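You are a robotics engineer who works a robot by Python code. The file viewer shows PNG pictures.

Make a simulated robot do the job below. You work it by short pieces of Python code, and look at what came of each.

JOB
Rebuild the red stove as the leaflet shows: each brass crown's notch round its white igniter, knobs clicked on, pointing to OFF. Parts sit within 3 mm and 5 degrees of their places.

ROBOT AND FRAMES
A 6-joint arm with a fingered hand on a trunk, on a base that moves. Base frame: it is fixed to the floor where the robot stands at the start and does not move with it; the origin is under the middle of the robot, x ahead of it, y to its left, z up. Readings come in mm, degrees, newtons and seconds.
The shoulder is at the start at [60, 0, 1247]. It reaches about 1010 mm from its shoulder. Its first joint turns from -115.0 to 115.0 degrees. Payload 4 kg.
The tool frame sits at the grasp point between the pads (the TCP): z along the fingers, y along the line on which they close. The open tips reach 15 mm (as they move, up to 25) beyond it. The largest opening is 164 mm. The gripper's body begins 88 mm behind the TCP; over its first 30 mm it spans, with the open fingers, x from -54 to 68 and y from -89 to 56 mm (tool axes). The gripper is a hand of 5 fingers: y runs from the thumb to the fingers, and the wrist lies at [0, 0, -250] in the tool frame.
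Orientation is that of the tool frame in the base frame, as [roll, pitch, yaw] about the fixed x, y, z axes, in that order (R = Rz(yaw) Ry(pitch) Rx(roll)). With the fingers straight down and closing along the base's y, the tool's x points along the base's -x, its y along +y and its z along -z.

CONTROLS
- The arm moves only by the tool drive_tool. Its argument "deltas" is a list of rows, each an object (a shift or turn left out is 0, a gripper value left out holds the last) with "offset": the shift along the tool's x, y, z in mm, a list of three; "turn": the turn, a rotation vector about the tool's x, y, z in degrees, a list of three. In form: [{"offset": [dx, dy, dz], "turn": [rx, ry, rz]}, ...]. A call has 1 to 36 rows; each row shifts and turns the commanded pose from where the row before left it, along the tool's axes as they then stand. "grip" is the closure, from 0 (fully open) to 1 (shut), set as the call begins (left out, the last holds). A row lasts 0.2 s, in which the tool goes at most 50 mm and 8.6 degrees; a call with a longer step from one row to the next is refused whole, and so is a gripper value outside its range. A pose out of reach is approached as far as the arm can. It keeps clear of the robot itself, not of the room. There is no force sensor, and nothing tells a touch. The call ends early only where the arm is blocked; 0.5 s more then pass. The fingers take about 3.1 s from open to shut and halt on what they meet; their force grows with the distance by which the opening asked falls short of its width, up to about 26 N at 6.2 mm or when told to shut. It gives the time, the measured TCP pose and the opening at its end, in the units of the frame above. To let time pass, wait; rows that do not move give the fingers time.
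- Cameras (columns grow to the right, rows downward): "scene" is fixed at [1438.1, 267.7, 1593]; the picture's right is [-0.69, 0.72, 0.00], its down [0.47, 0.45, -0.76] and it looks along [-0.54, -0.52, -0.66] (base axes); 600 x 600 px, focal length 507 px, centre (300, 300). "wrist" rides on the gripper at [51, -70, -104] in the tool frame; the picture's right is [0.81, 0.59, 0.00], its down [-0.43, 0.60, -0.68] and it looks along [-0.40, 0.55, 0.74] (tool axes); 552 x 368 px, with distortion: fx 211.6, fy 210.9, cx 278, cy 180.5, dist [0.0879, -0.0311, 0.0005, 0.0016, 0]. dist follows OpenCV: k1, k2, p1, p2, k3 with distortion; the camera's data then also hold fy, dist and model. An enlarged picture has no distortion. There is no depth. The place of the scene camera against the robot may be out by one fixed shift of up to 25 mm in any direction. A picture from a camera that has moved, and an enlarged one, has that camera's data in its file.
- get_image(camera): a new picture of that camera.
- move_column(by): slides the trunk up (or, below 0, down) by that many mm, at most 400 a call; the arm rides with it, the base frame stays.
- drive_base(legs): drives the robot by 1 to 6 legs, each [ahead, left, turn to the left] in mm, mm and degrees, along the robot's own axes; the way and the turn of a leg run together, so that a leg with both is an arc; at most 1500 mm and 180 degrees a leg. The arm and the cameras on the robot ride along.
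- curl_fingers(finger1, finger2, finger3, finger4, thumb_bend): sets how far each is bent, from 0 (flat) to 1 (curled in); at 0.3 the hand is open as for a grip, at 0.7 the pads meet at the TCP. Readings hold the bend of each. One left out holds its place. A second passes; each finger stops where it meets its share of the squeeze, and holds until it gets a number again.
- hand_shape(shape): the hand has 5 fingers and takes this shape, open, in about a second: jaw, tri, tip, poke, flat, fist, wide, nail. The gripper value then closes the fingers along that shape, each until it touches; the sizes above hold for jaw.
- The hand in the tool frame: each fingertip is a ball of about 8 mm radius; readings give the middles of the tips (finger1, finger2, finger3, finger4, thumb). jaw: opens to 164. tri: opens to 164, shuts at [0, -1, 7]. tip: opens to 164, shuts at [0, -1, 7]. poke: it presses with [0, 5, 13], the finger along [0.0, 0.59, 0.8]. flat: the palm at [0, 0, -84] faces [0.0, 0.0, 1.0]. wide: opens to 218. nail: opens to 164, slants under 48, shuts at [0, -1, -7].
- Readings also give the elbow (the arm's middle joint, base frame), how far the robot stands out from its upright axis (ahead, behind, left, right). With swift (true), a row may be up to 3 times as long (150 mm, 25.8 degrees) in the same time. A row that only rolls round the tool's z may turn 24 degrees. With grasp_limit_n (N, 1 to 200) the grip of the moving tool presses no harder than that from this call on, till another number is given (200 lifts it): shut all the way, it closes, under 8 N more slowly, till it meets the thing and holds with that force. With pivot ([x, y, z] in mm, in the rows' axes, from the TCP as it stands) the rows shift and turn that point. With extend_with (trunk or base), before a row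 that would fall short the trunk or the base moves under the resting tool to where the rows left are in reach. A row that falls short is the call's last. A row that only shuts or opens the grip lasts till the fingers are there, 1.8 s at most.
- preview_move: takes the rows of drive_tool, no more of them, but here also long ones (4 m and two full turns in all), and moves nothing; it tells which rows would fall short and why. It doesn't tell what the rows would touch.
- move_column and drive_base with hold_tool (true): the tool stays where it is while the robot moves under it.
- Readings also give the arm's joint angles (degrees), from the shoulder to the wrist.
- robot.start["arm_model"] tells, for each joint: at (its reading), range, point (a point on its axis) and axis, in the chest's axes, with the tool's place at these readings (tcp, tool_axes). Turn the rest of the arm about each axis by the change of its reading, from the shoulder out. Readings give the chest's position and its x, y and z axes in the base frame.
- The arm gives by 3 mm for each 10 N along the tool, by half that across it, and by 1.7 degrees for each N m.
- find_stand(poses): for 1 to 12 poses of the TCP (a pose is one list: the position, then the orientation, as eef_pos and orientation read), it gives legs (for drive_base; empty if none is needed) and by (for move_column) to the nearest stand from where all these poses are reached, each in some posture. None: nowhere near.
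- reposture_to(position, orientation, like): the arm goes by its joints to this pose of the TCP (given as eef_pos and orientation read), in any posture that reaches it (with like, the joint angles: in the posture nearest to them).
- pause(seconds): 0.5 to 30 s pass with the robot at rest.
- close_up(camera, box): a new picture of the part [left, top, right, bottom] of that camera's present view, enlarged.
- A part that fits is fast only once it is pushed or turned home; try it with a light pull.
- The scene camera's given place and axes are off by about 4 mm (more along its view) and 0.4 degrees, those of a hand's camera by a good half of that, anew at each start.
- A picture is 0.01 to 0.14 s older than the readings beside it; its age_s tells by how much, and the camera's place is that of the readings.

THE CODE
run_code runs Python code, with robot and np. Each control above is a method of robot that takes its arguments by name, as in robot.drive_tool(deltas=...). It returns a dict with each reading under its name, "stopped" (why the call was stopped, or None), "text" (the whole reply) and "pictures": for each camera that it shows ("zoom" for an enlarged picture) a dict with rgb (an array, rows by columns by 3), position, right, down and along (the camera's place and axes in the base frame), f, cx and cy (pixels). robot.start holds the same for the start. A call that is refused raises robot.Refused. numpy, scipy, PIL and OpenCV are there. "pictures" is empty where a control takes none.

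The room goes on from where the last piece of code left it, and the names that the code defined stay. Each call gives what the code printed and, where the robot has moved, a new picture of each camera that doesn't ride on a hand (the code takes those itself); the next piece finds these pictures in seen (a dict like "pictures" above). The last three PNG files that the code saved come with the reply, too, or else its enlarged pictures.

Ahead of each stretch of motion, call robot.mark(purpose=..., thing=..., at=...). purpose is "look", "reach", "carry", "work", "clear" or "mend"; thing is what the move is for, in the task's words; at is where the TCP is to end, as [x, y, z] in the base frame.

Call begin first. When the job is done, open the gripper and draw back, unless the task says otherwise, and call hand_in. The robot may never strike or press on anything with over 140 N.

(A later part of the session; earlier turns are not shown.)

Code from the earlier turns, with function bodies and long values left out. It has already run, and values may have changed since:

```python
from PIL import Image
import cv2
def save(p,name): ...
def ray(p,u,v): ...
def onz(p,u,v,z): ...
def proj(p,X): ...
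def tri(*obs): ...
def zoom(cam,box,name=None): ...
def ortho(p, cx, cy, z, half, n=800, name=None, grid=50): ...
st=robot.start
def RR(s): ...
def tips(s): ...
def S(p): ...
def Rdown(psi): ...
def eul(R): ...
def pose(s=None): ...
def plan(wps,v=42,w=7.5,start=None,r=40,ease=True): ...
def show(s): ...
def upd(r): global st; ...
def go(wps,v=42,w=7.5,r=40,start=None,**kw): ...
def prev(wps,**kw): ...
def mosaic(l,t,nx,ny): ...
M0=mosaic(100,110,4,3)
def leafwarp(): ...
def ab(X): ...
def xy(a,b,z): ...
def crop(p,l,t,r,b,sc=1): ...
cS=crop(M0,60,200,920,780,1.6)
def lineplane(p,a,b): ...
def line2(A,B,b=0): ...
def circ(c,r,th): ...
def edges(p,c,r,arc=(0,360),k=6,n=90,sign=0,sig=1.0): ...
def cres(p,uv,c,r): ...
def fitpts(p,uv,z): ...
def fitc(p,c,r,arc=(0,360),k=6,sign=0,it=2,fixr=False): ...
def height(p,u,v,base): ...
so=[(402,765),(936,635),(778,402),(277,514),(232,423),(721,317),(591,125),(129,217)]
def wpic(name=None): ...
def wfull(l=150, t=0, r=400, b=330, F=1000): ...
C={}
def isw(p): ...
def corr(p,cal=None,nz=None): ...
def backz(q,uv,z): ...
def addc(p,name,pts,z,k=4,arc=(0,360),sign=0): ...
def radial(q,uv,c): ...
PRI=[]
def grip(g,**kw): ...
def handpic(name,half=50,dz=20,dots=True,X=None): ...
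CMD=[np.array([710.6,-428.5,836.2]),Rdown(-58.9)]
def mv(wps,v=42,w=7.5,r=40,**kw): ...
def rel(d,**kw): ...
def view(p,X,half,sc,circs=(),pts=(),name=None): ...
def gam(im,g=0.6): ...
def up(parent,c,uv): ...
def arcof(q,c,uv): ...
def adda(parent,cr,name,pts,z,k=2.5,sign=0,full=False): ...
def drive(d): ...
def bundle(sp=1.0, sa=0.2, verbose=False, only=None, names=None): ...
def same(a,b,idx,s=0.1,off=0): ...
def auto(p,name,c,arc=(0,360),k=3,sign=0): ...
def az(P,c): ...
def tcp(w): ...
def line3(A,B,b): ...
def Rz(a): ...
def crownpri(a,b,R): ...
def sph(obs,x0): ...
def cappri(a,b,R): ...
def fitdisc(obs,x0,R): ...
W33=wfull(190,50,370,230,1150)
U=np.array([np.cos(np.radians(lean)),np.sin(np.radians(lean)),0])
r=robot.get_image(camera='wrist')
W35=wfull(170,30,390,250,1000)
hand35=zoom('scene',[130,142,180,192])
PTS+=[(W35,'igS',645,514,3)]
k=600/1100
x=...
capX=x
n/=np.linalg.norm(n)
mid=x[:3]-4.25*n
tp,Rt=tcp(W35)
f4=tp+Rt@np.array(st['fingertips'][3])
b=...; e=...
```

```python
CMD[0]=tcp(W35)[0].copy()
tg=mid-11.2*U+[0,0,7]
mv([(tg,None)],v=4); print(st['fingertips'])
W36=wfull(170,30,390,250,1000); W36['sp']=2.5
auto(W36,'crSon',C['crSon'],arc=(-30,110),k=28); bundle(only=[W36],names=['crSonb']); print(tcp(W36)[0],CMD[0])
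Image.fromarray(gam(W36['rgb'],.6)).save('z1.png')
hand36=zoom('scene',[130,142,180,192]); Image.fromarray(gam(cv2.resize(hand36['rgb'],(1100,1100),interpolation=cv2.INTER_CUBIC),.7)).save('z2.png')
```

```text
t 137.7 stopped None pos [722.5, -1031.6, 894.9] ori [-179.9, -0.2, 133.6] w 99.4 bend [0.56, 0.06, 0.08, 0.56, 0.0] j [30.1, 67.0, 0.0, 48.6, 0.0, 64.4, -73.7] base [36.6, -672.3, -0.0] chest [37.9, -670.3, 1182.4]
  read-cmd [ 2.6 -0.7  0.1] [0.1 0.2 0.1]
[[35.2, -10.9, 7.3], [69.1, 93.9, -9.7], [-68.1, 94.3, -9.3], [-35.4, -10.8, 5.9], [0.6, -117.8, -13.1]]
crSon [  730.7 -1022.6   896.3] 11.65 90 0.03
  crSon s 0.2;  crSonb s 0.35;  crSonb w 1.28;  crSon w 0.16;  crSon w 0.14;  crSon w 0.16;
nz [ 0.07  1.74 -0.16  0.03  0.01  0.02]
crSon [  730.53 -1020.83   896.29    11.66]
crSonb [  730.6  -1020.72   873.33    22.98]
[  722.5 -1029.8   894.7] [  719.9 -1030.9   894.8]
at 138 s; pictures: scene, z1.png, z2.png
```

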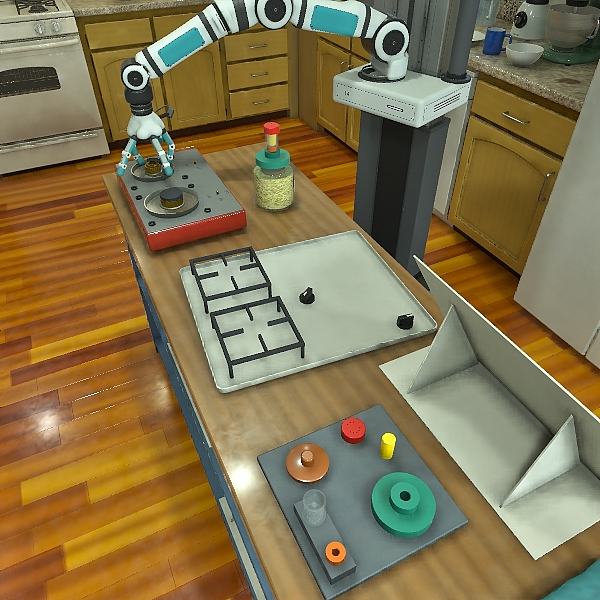

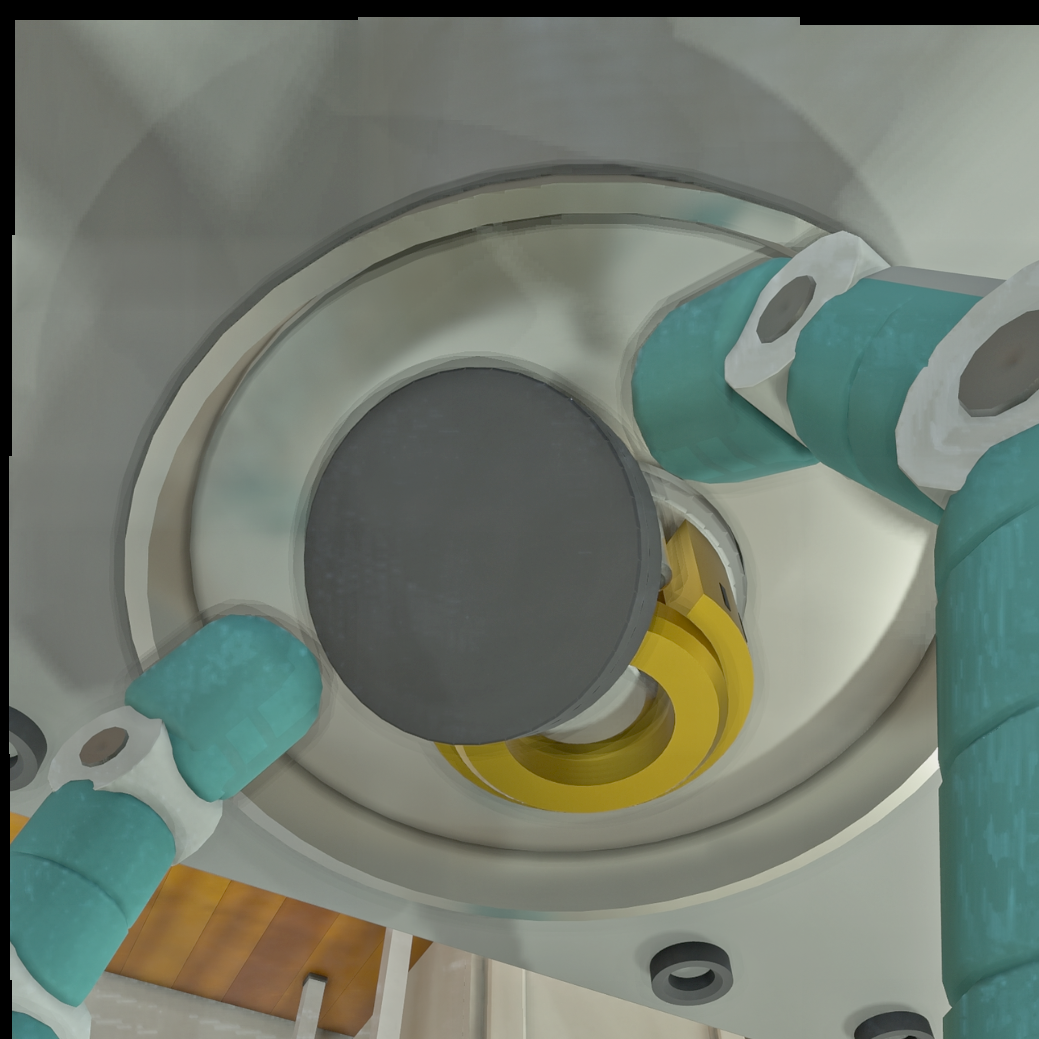

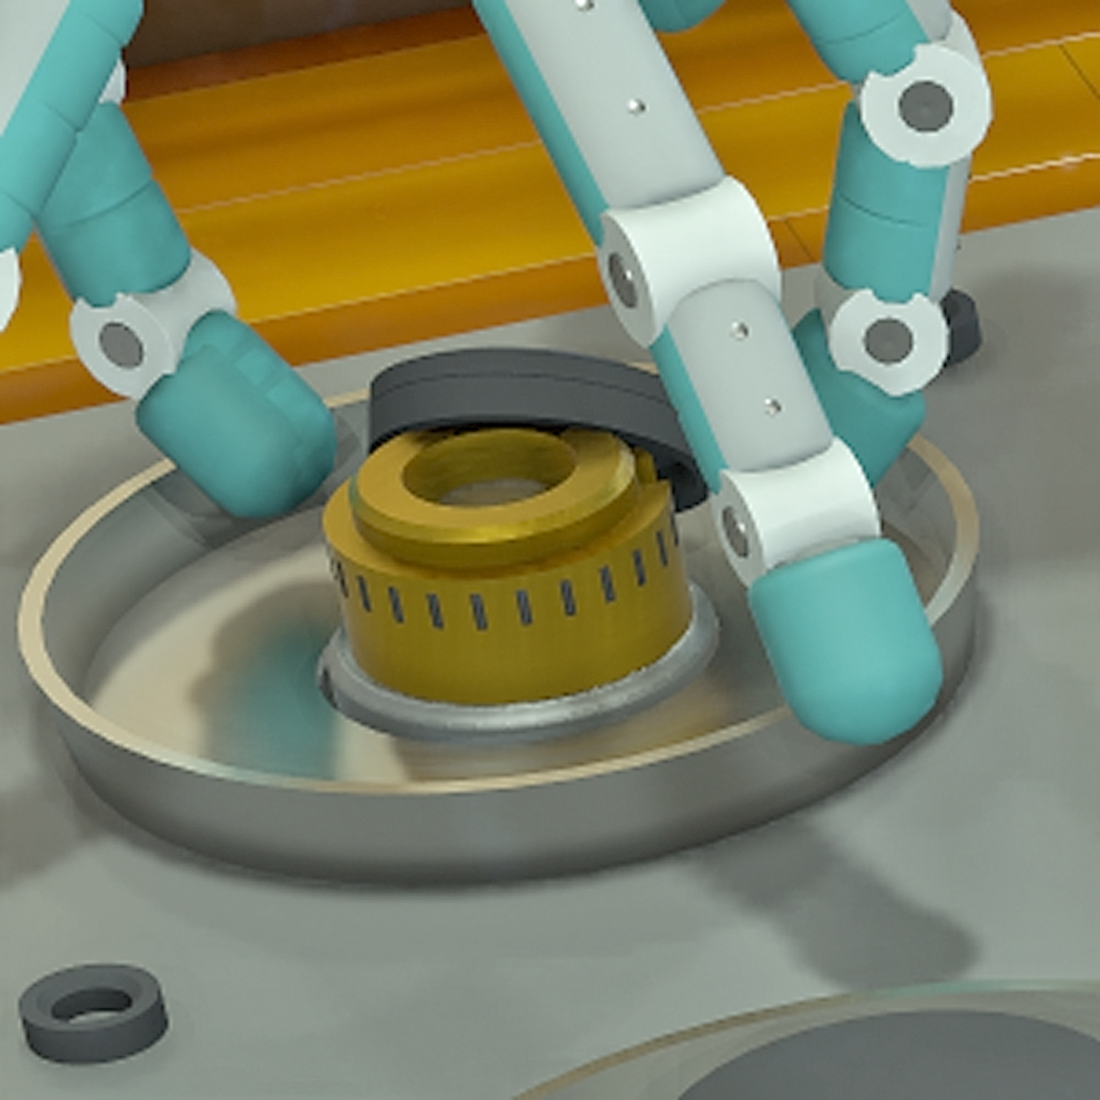

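```python
rel([-1.8,-0.8,0],v=3)
upd(robot.curl_fingers(finger1=0.7,finger4=0.7)); print(st['fingertips'])
upd(robot.pause(seconds=1.0)); print(st['fingertips'])
W37=wfull(170,30,390,250,1000); W37['sp']=2.5
auto(W37,'crSon',C['crSon'],arc=(-30,110),k=28); bundle(only=[W37],names=['crSonb']); print(tcp(W37)[0],CMD[0])
Image.fromarray(gam(W37['rgb'],.6)).save('z1.png')
hand37=zoom('scene',[130,142,180,192]); Image.fromarray(gam(cv2.resize(hand37['rgb'],(1100,1100),interpolation=cv2.INTER_CUBIC),.7)).save('z2.png')
```

```text
t 138.2 stopped None pos [720.1, -1032.6, 893.4] ori [-179.9, -0.2, 133.6] w 99.4 bend [0.56, 0.06, 0.08, 0.56, 0.0] j [30.3, 66.7, 0.0, 49.2, 0.0, 64.1, -73.8] base [36.6, -672.3, -0.0] chest [37.8, -670.3, 1182.4]
  read-cmd [ 2.  -0.9 -1.4] [0.1 0.2 0.1]
t 139.5 stopped None pos [720.2, -1032.6, 893.6] ori [-179.9, -0.2, 133.6] w 99.9 bend [0.58, 0.06, 0.08, 0.58, 0.0] j [30.3, 66.7, 0.0, 49.2, 0.0, 64.1, -73.8] base [36.6, -672.3, -0.0] chest [37.8, -670.3, 1182.4]
[[29.6, -9.2, 9.7], [69.1, 93.9, -9.7], [-68.1, 94.3, -9.3], [-29.3, -9.0, 9.1], [0.6, -117.8, -13.1]]
t 140.5 stopped None pos [720.3, -1032.4, 894.1] ori [-179.9, 0.0, 133.7] w 100.4 bend [0.57, 0.06, 0.08, 0.58, 0.0] j [30.2, 66.7, 0.0, 49.1, 0.0, 64.1, -73.8] base [36.6, -672.3, -0.0] chest [37.7, -670.3, 1182.4]
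[[29.6, -9.2, 9.7], [69.1, 93.9, -9.7], [-68.1, 94.3, -9.3], [-28.4, -8.9, 11.4], [0.6, -117.8, -13.1]]
crSon [  732.8 -1020.2   896.3] 11.66 90 0.25
  crSon s 0.2;  crSonb s 0.35;  crSonb w 1.28;  crSon w 0.16;  crSon w 0.14;  crSon w 0.15;  crSon w 0.18;
nz [-1.43 -0.41 -0.59  0.    0.06 -0.  ]
crSon [  730.53 -1020.84   896.29    11.66]
crSonb [  730.6  -1020.72   873.33    22.98]
[  718.8 -1032.8   893.4] [  718.1 -1031.7   894.8]
at 140 s; pictures: scene, z1.png, z2.png
```

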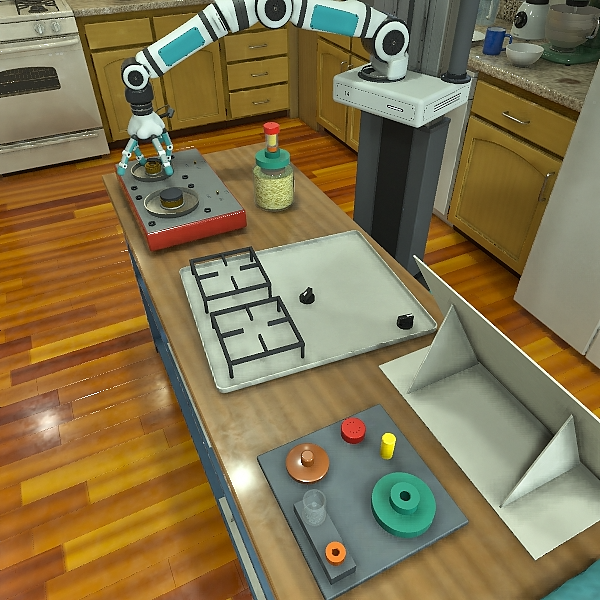

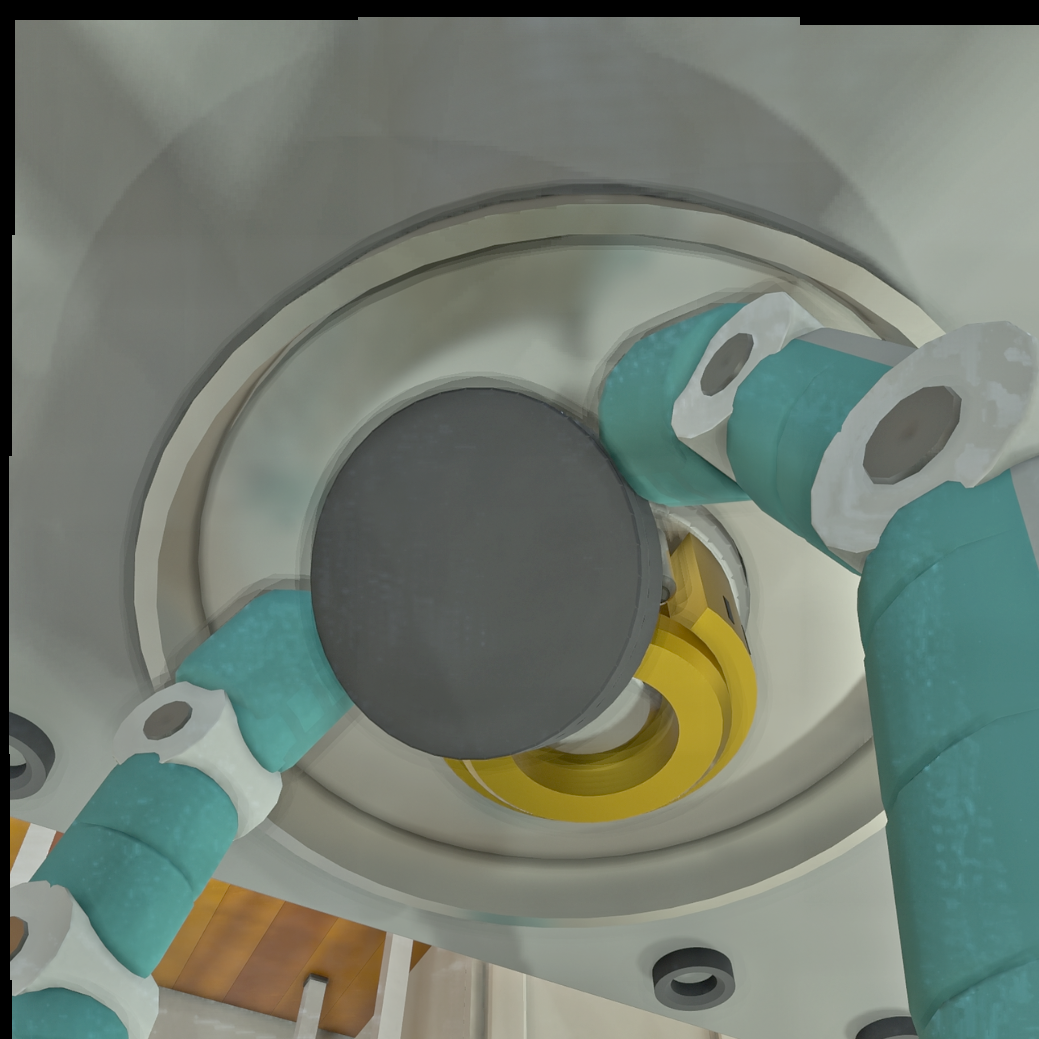

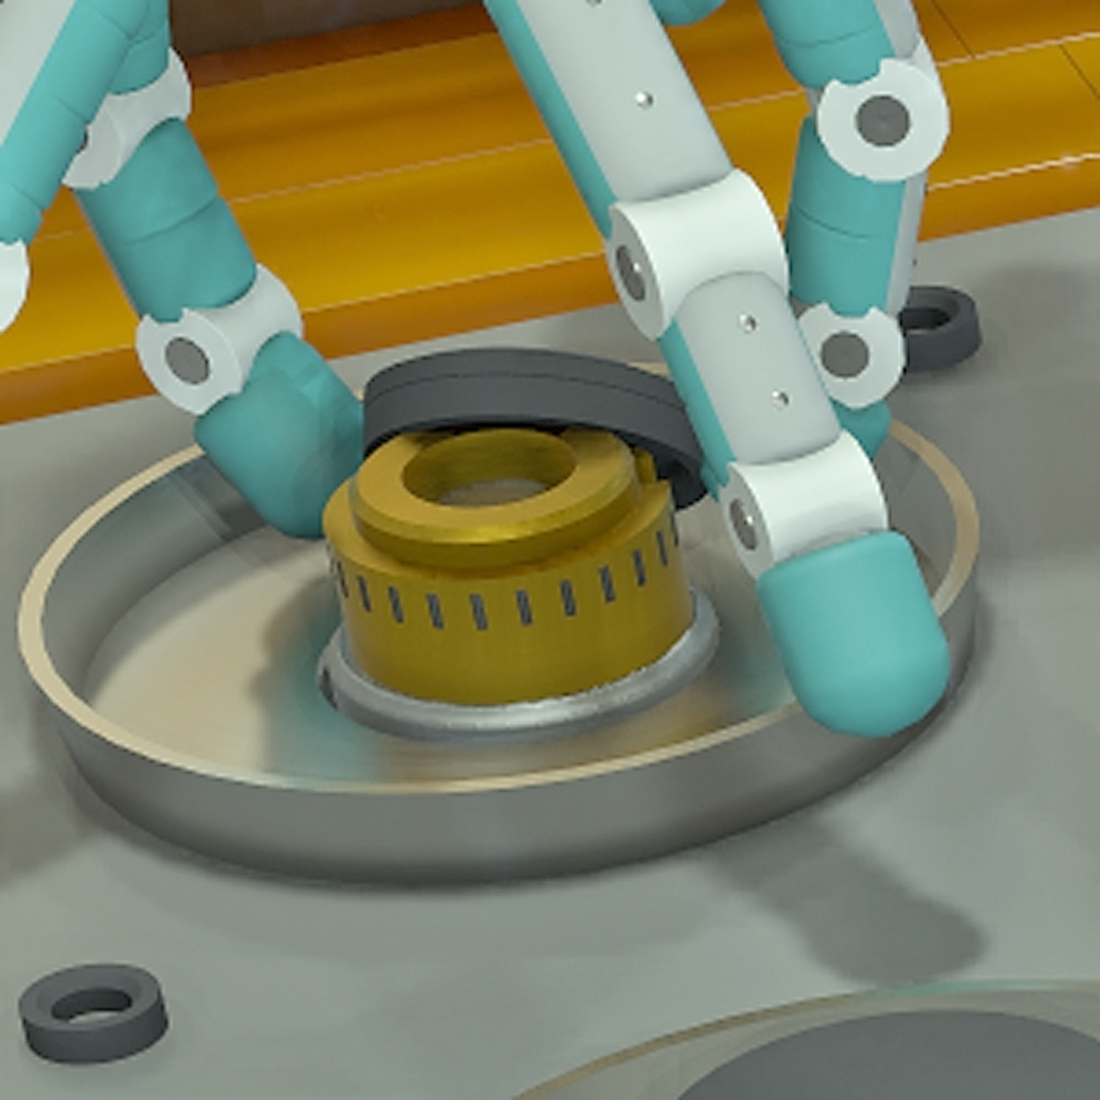

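```python
mv([(CMD[0]+1.5*U+[0,0,5],None),(CMD[0]+2*U+[0,0,14],None)],v=3,r=2); print(st['fingertips'])
W38=wfull(170,30,390,250,1000); W38['sp']=2.5
Image.fromarray(gam(W38['rgb'],.6)).save('z1.png')
hand38=zoom('scene',[130,138,180,188]); Image.fromarray(gam(cv2.resize(hand38['rgb'],(1100,1100),interpolation=cv2.INTER_CUBIC),.7)).save('z2.png')
```

```text
t 142.1 stopped None pos [717.5, -1032.9, 908.1] ori [180.0, 0.0, 133.6] w 100.7 bend [0.57, 0.06, 0.08, 0.58, 0.0] j [30.4, 65.1, 0.0, 50.2, 0.0, 64.7, -74.0] base [36.6, -672.3, -0.0] chest [37.9, -670.4, 1182.4]
  read-cmd [ 0.9  0.2 -0.7] [ 0.  -0.   0.1]
[[30.1, -9.2, 10.1], [69.1, 93.9, -9.7], [-68.1, 94.3, -9.3], [-28.9, -8.9, 11.3], [0.6, -117.8, -13.1]]
at 142 s; pictures: scene, z1.png, z2.png
```

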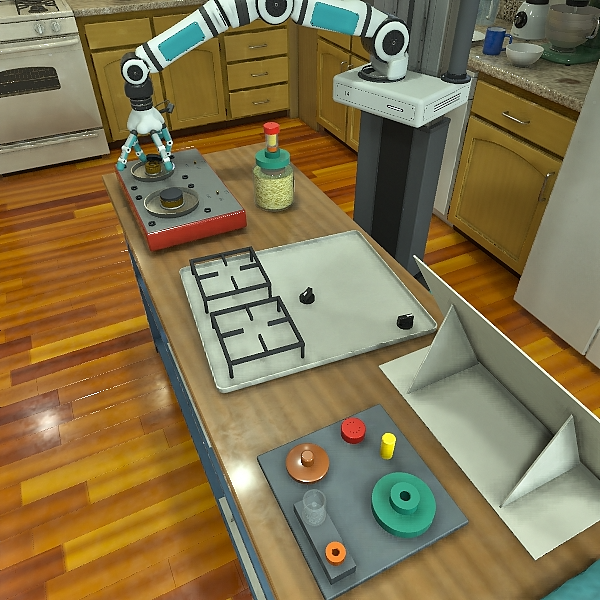

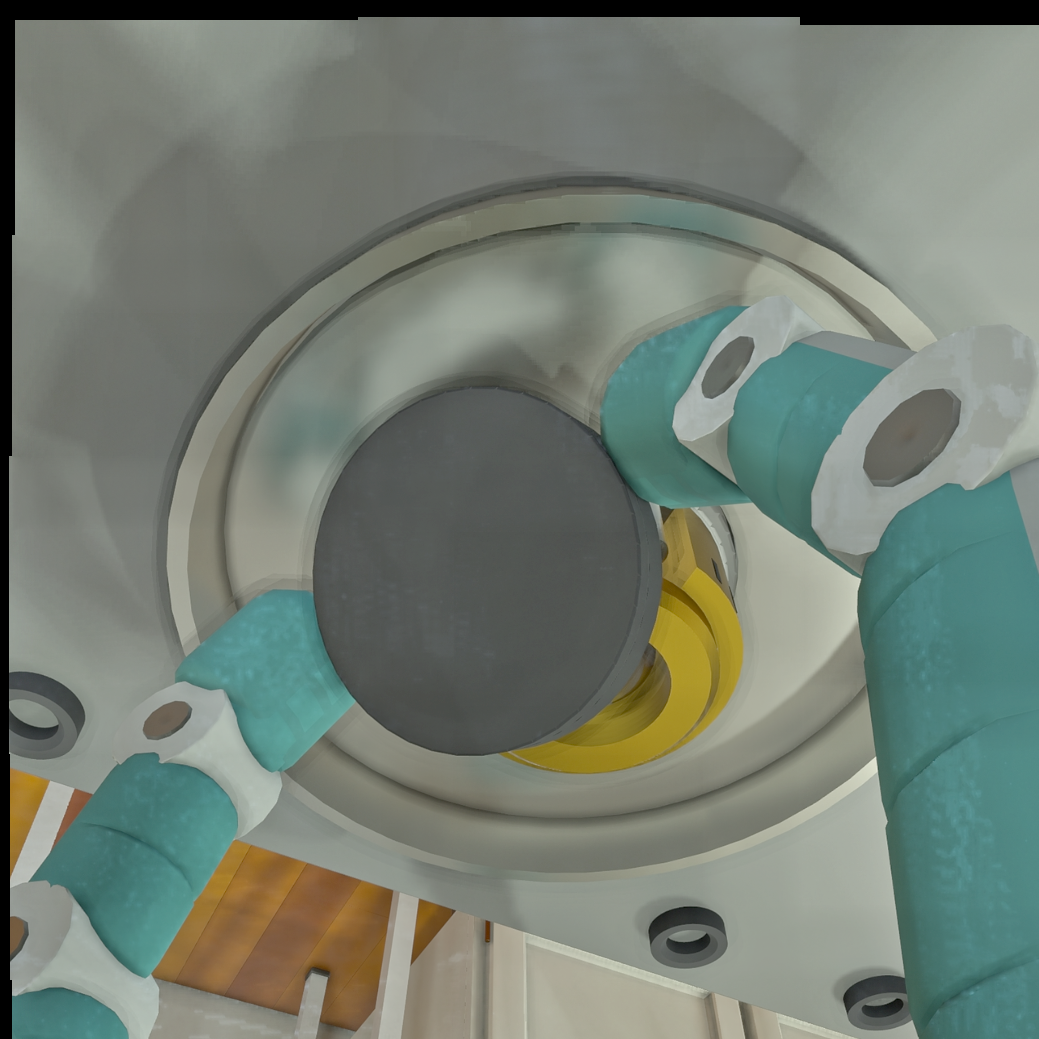

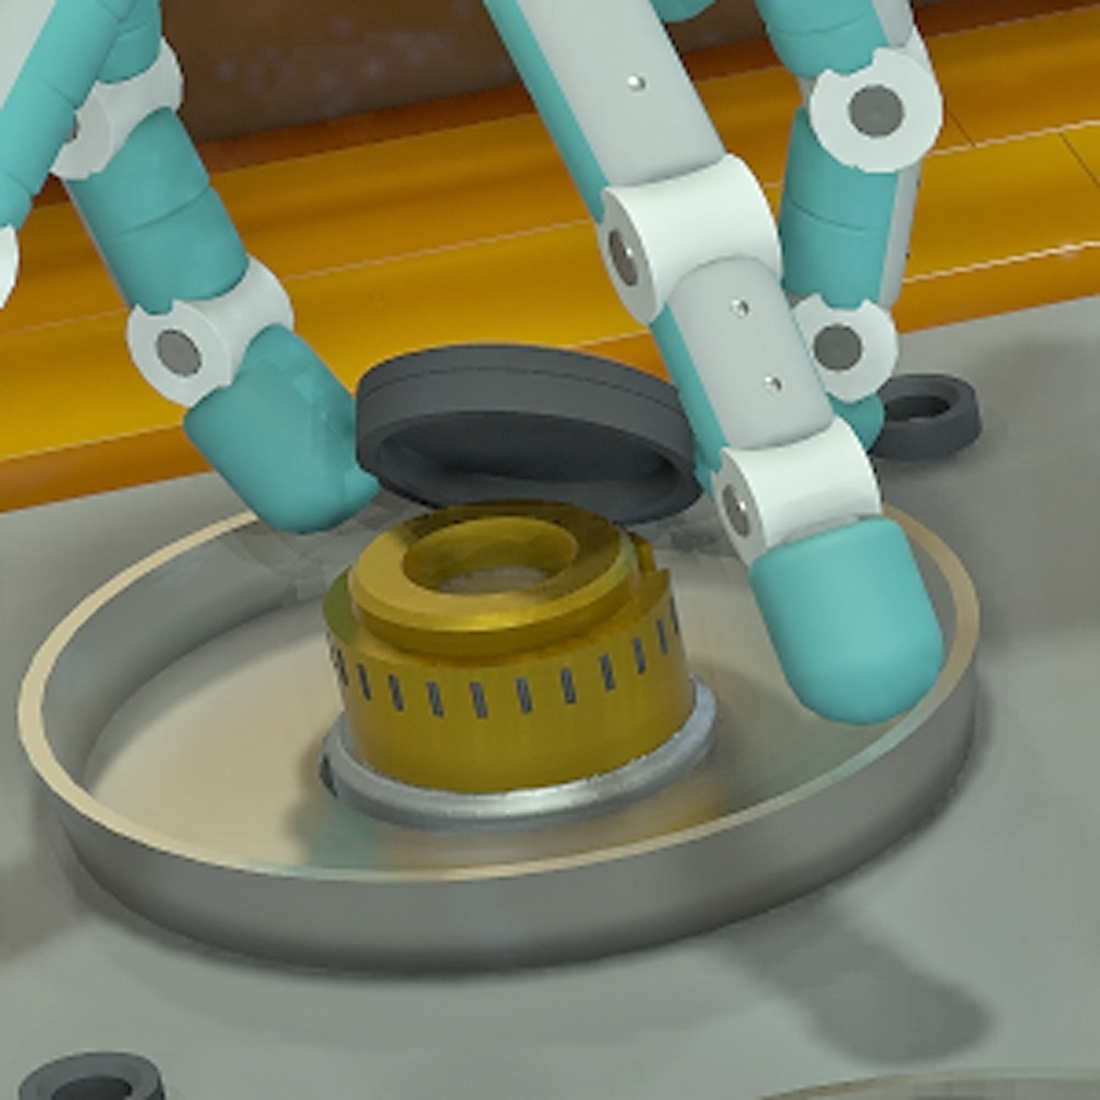

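```python
P=xy(901,-614,0); print(P)
robot.mark(purpose='mend',thing='small burner cap',at=[P[0],P[1],891])
mv([(CMD[0]+[0,0,27],None),([P[0],P[1],930],Rdown(-72)),([P[0],P[1],903],None)],v=20,w=4,r=20)
mv([([P[0],P[1],891.8],None)],v=4); print(st['fingertips'])
W39=wfull(170,30,390,250,1000); W39['sp']=2.5
Image.fromarray(gam(W39['rgb'],.6)).save('z1.png')
hand39=handpic('z2.png',half=28,dz=-10,dots=False)
```

```text
[ 647.4 -877.3    0. ]
t 145.1 stopped None pos [648.3, -876.2, 901.6] ori [179.9, -0.1, 108.3] w 100.7 bend [0.57, 0.06, 0.08, 0.58, 0.0] j [20.7, 44.0, 0.0, 90.6, 0.2, 45.2, -39.1] base [36.6, -672.3, -0.0] chest [37.7, -669.7, 1182.4]
  read-cmd [ 0.9  1.1 -1.4] [ 0.1 -0.1  0.3]
t 146.1 stopped None pos [647.7, -877.1, 890.3] ori [179.9, -0.1, 108.4] w 100.7 bend [0.57, 0.06, 0.08, 0.58, 0.0] j [20.8, 45.2, 0.0, 90.5, 0.3, 44.2, -39.3] base [36.6, -672.3, -0.0] chest [36.7, -669.5, 1182.4]
  read-cmd [ 0.3  0.2 -1.5] [ 0.1 -0.1  0.4]
[[30.1, -9.2, 10.1], [69.1, 93.9, -9.7], [-68.1, 94.3, -9.3], [-28.9, -8.9, 11.3], [0.6, -117.8, -13.1]]
at 146 s; pictures: scene, z1.png, z2.png
```

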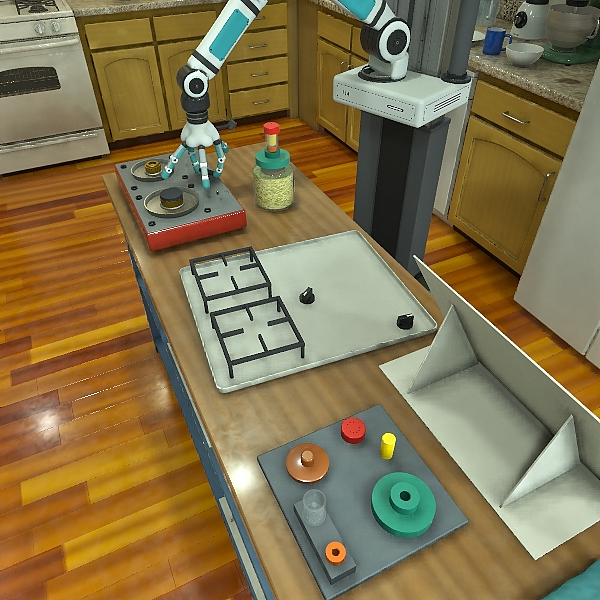

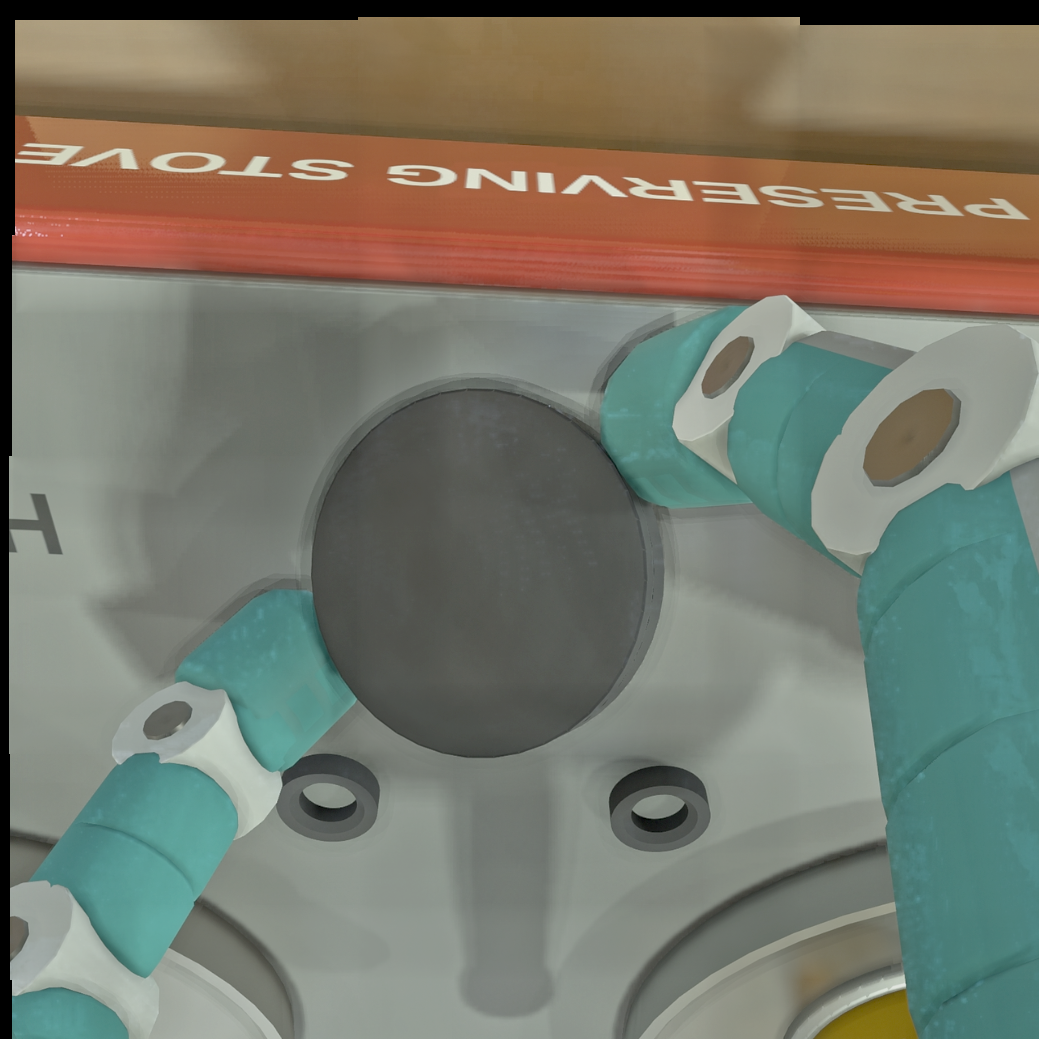

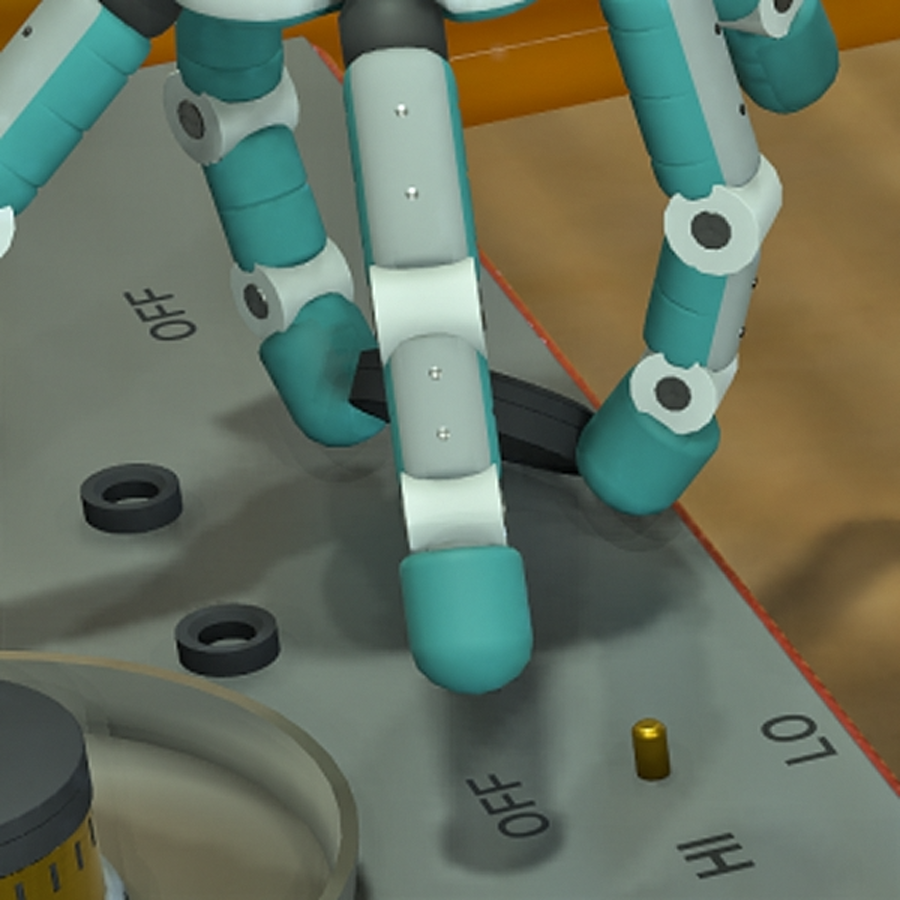

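```python
upd(robot.curl_fingers(finger1=0.5,finger4=0.5)); print(st['fingertips'])
W40=wfull(170,30,390,250,1000); W40['sp']=2.5
Image.fromarray(gam(W40['rgb'],.6)).save('z1.png')
hand40=handpic('z2.png',half=28,dz=-10,dots=False)
```

```text
t 147.4 stopped None pos [647.8, -877.1, 890.7] ori [179.9, -0.1, 108.4] w 100.2 bend [0.54, 0.06, 0.08, 0.55, 0.0] j [20.8, 45.1, 0.0, 90.5, 0.3, 44.2, -39.2] base [36.6, -672.3, -0.0] chest [36.7, -669.5, 1182.4]
[[38.0, -12.0, 8.1], [69.1, 93.9, -9.7], [-68.1, 94.3, -9.3], [-35.3, -11.7, 8.8], [0.6, -117.8, -13.1]]
at 147 s; pictures: scene, z1.png, z2.png
```

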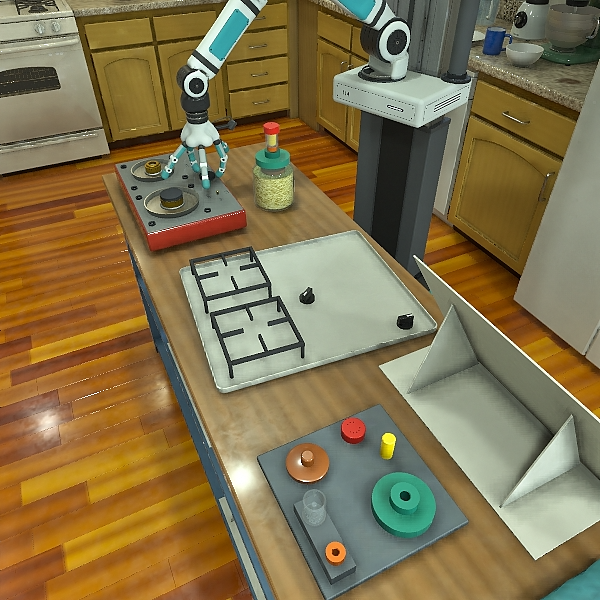

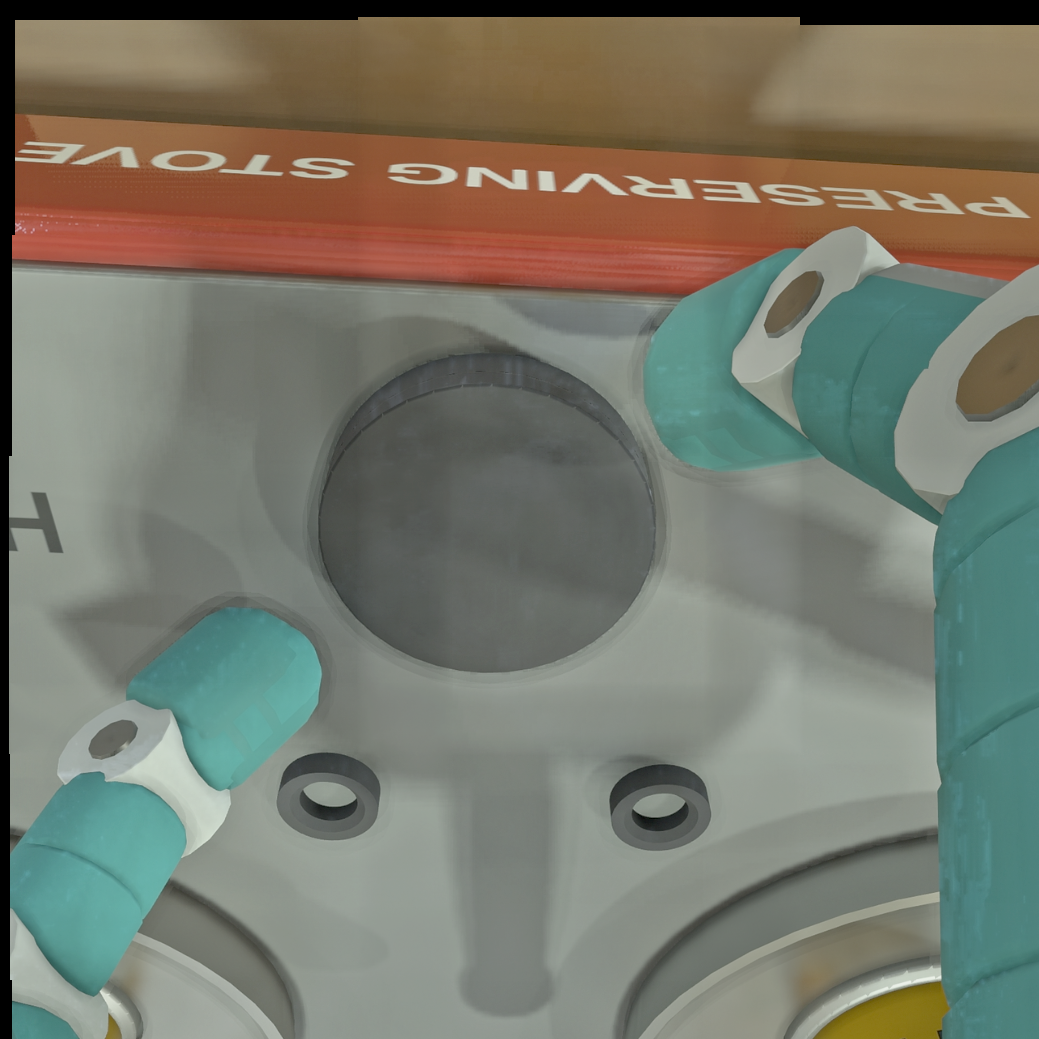

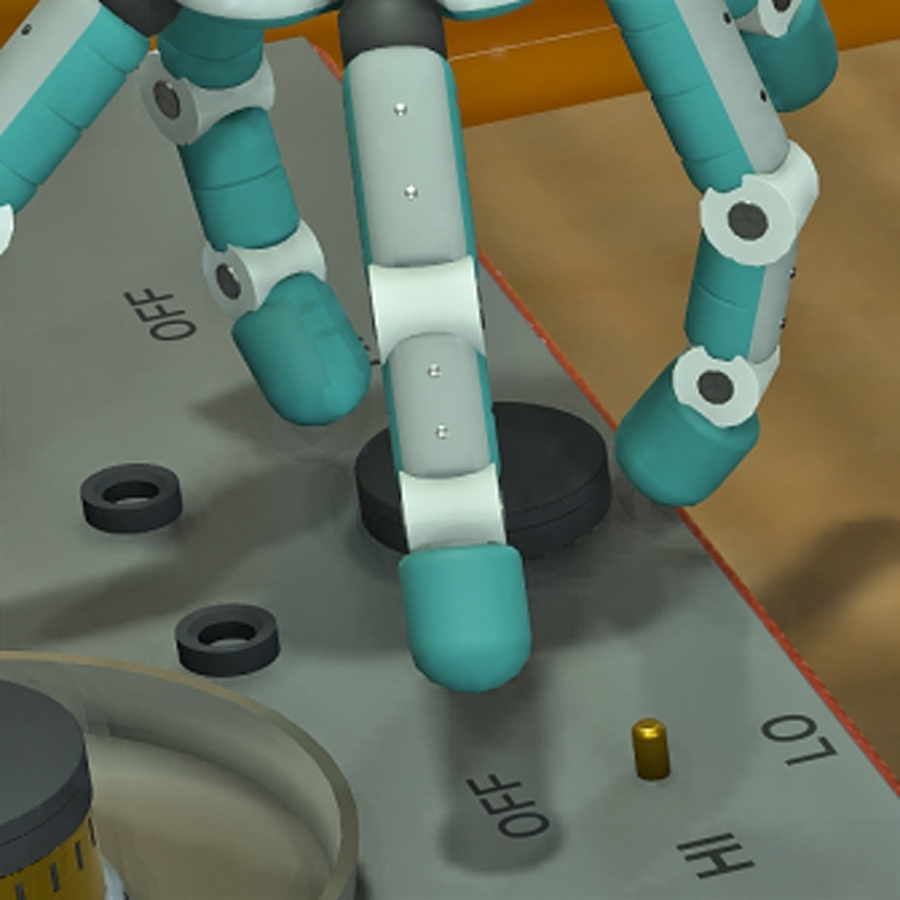

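```python
# socket top faces in the scene mosaic
Sv=corr(cS)
for i,uv in enumerate(so):
    X=onz(Sv,*uv,872.3); C['so%d'%i]=np.r_[X,9.2]
ims=[]
for i in (2,5):
    _,a=view(M0,C['so%d'%i][:3],35,8,circs=[C['so%d'%i]]); ims.append(a)
_,a=view(W40,(C['so2'][:3]+C['so5'][:3])/2,280,1,circs=[C['so2'],C['so5']]); ims.append(a)
Image.fromarray(gam(np.hstack(ims),.6)).save('z1.png')
```

```text
Traceback (most recent call last):
  File "code77", line 10, in <module>
    Image.fromarray(gam(np.hstack(ims),.6)).save('z1.png')
                        ~~~~~~~~~^^^^^
ValueError: all the input array dimensions except for the concatenation axis must match exactly, but along dimension 0, the array at index 0 has size 560 and the array at index 2 has size 506
at 147 s; pictures: none, as the robot has not moved
```

```python
def cat(ims,h=600): return np.hstack([cv2.resize(a,(int(a.shape[1]*h/a.shape[0]),h),interpolation=cv2.INTER_CUBIC) for a in ims])
Image.fromarray(gam(cat(ims),.6)).save('z1.png')
```

```text
at 147 s; pictures: z1.png
```

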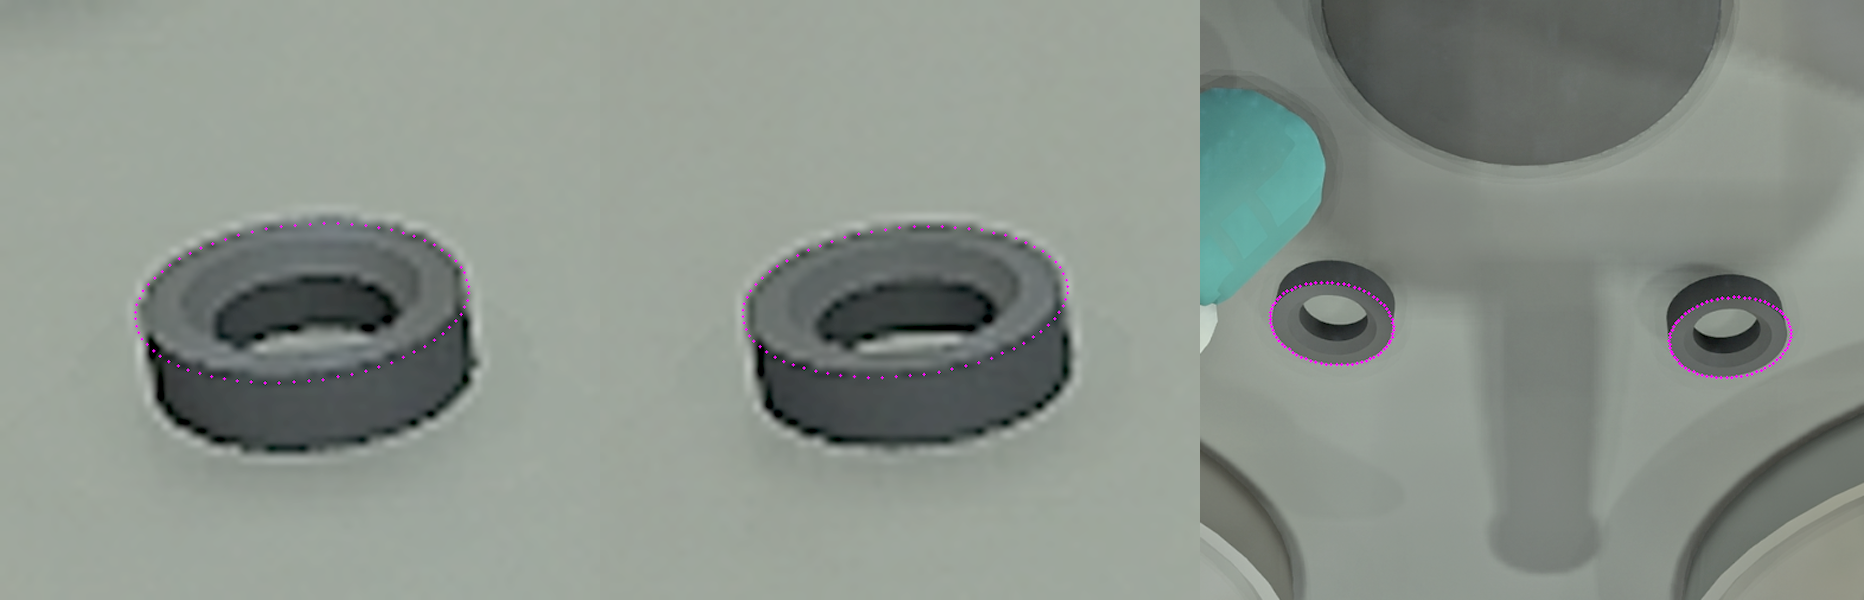

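```python
for i in range(8):
    nm='so%d'%i; C[nm][3]=9
    auto(M0,nm,C[nm],arc=(150,330),k=1.8)
    PRI.append(lambda cc,pp,nm=nm:np.r_[(cc[nm][3]-9)/0.1,(cc[nm][2]-872.3)/0.4])
auto(W40,'so2',C['so2'],arc=(-90,50),k=5); auto(W40,'so5',C['so5'],arc=(-90,50),k=5)
adda(W40,None,'c40',[(319,525),(360,622),(487,673),(615,620),(656,525)],874.8,k=2)
adda(hand40,None,'c40',np.array([(497,402),(550,406),(590,424),(607,455)])/1.5,874.8,k=1.5)
same('c40','capS',[3],0.05); PRI.append(lambda cc,pp:(cc['c40'][2]-874.8)/0.5)
bundle(only=[W40],names=['so%d'%i for i in range(8)]); print(tcp(W40)[0],CMD[0]); print(ab(C['c40'][:3]),ab(C['so2'][:3]),ab(C['so5'][:3]))
q=corr(W40); print('plate edge',ab(onz(q,100,270,866.3)),ab(onz(q,600,296,866.3)),'red',ab(onz(q,100,225,862)))
SO=np.array([C['so%d'%i][:3] for i in range(8)]); print(SO[:4].mean(0),SO[4:].mean(0),[az(SO[i],SO[j]) for i,j in[(0,1),(3,2),(4,5),(7,6),(0,7),(1,6)]])
```

```text
so0 [ 901.4 -778.8  872.3] 9.0 90 0.01
so1 [ 760.7 -726.8  872.3] 9.0 90 0.01
so2 [ 708.4 -867.2  872.3] 9.0 90 0.01
so3 [ 849.1 -919.2  872.3] 9.0 90 0.01
so4 [ 828.1 -975.4  872.3] 9.0 90 0.01
so5 [ 687.5 -923.4  872.3] 9.0 90 0.01
so6 [  635.1 -1063.8   872.3] 9.0 90 0.01
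so7 [  775.8 -1115.8   872.3] 9.0 90 0.01
so2 [ 708.7 -866.9  872.3] 9.0 90 0.0
so5 [ 687.8 -923.   872.3] 9.0 90 0.01
c40 [ 642.6 -877.9  874.8] 23.18 90 0.16
c40 [ 639.9 -880.6  874.8] 23.45 90 0.14
  so0 s 0.13;  so1 s 0.08;  so2 s 0.14;  so3 s 0.12;  so4 s 0.12;  so5 s 0.11;  so6 s 0.1;  so7 s 0.08;  so2 w 0.12;  so5 w 0.11;  c40 w 0.22;  c40 s 0.26;
nz [-1.04 -0.82  0.19 -0.    0.02  0.07]
so0 [ 901.39 -778.76  872.3     8.99]
so1 [ 760.79 -726.75  872.3     9.  ]
so2 [ 708.16 -867.63  872.06    8.98]
so3 [ 849.1  -919.13  872.3     8.99]
so4 [ 828.15 -975.31  872.3     8.99]
so5 [ 687.21 -923.88  872.06    8.98]
so6 [  635.16 -1063.74   872.3      8.99]
so7 [  775.81 -1115.69   872.3      9.  ]
c40 [ 640.87 -878.45  875.99   22.99]
[ 646.8 -877.8  890.9] [ 647.4 -877.3  891.8]
[ 895.2 -617.3  876. ] [ 955.1 -584.8  872.1] [ 953.9 -644.8  872.1]
plate edge [ 863.8 -665.   866.3] [ 864.9 -604.   866.3] red [ 859.9 -665.4  862. ]
[ 804.9 -823.1  872.2] [  731.6 -1019.7   872.2] [(np.float64(-20.3), np.float64(149.9)), (np.float64(-20.1), np.float64(150.1)), (np.float64(-20.0), np.float64(150.0)), (np.float64(-20.3), np.float64(149.9)), (np.float64(69.6), np.float64(359.6)), (np.float64(69.6), np.float64(359.6))]
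at 147 s; pictures: none, as the robot has not moved
```

```python
CMD[0]=tcp(W40)[0].copy()
c=np.array([641.2,-878.3])
robot.mark(purpose='mend',thing='small burner cap',at=[c[0],c[1],881.5])
mv([(CMD[0]+[0,0,19],None)],v=19)
mv([([c[0],c[1],910],Rdown(-109.3))],w=3.2,grip=0.63); print(st['fingertips'])
```

```text
t 148.2 stopped None pos [646.8, -877.1, 910.1] ori [179.9, -0.1, 108.4] w 100.0 bend [0.5, 0.06, 0.08, 0.52, 0.0] j [20.7, 43.1, 0.0, 90.8, 0.2, 46.0, -39.2] base [36.6, -672.3, -0.0] chest [36.7, -669.5, 1182.4]
  read-cmd [0.  0.7 0.2] [ 0.1 -0.1  0.4]
t 151.1 stopped None pos [641.9, -877.4, 910.5] ori [180.0, 0.0, 71.0] w 60.5 bend [0.0, 0.56, 0.56, 0.01, 0.55] j [20.9, 42.4, 0.0, 92.0, 0.0, 45.3, -1.9] base [36.6, -672.3, -0.0] chest [36.6, -669.5, 1182.4]
  read-cmd [0.7 0.9 0.5] [-0.  -0.   0.3]
[[113.0, -38.0, -11.2], [21.6, 30.3, 6.1], [-22.3, 29.7, 6.3], [-110.1, -36.1, -7.7], [0.3, -37.8, 6.5]]
at 151 s; pictures: scene
```

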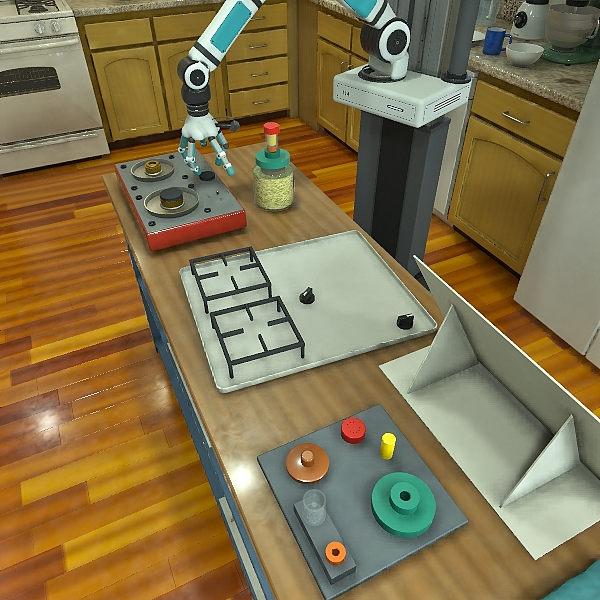

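```python
mv([([c[0]-.5,c[1]-.5,881.5],None)],v=7); print(st['fingertips'])
W41=wfull(170,30,390,270,1000); W41['sp']=2.5
auto(W41,'c40',C['c40'],arc=(-130,10),k=22)
auto(W41,'so5',C['so5'],arc=(-130,10),k=22)
bundle(only=[W41]); print(tcp(W41)[0],CMD[0])
_,im=view(W41,C['c40'][:3],440,1,circs=[C['c40'],C['so5'],C['so2']]); Image.fromarray(gam(im,.7)).save('z1.png')
hand41=handpic('z2.png',half=25,dz=-5,dots=False)
```

```text
t 152.7 stopped None pos [642.5, -877.7, 883.0] ori [180.0, 0.0, 71.1] w 60.8 bend [0.0, 0.55, 0.55, 0.0, 0.55] j [21.0, 45.5, 0.0, 91.6, 0.0, 42.7, -1.9] base [36.6, -672.3, -0.0] chest [36.6, -669.6, 1182.4]
  read-cmd [1.8 1.1 1.5] [-0.  -0.   0.4]
[[113.0, -38.0, -11.2], [22.6, 31.3, 7.1], [-22.5, 30.9, 6.3], [-111.2, -36.1, -8.4], [0.3, -37.8, 6.5]]
c40 [ 641.4 -878.8  876. ] 22.99 89 0.25
so5 [ 687.2 -925.1  872.1] 8.98 63 1.47
  so5 s 0.24;  so5 w 0.21;  c40 w 0.22;  c40 s 0.29;  c40 w 0.28;  so5 w 1.75;
nz [-0.74 -0.04 -0.05  0.    0.07  0.43]
so5 [ 687.11 -923.91  872.03    9.07]
c40 [ 640.89 -878.44  875.98   22.98]
[ 642.1 -877.4  882.9] [ 640.7 -878.8  881.5]
at 153 s; pictures: scene, z1.png, z2.png
```

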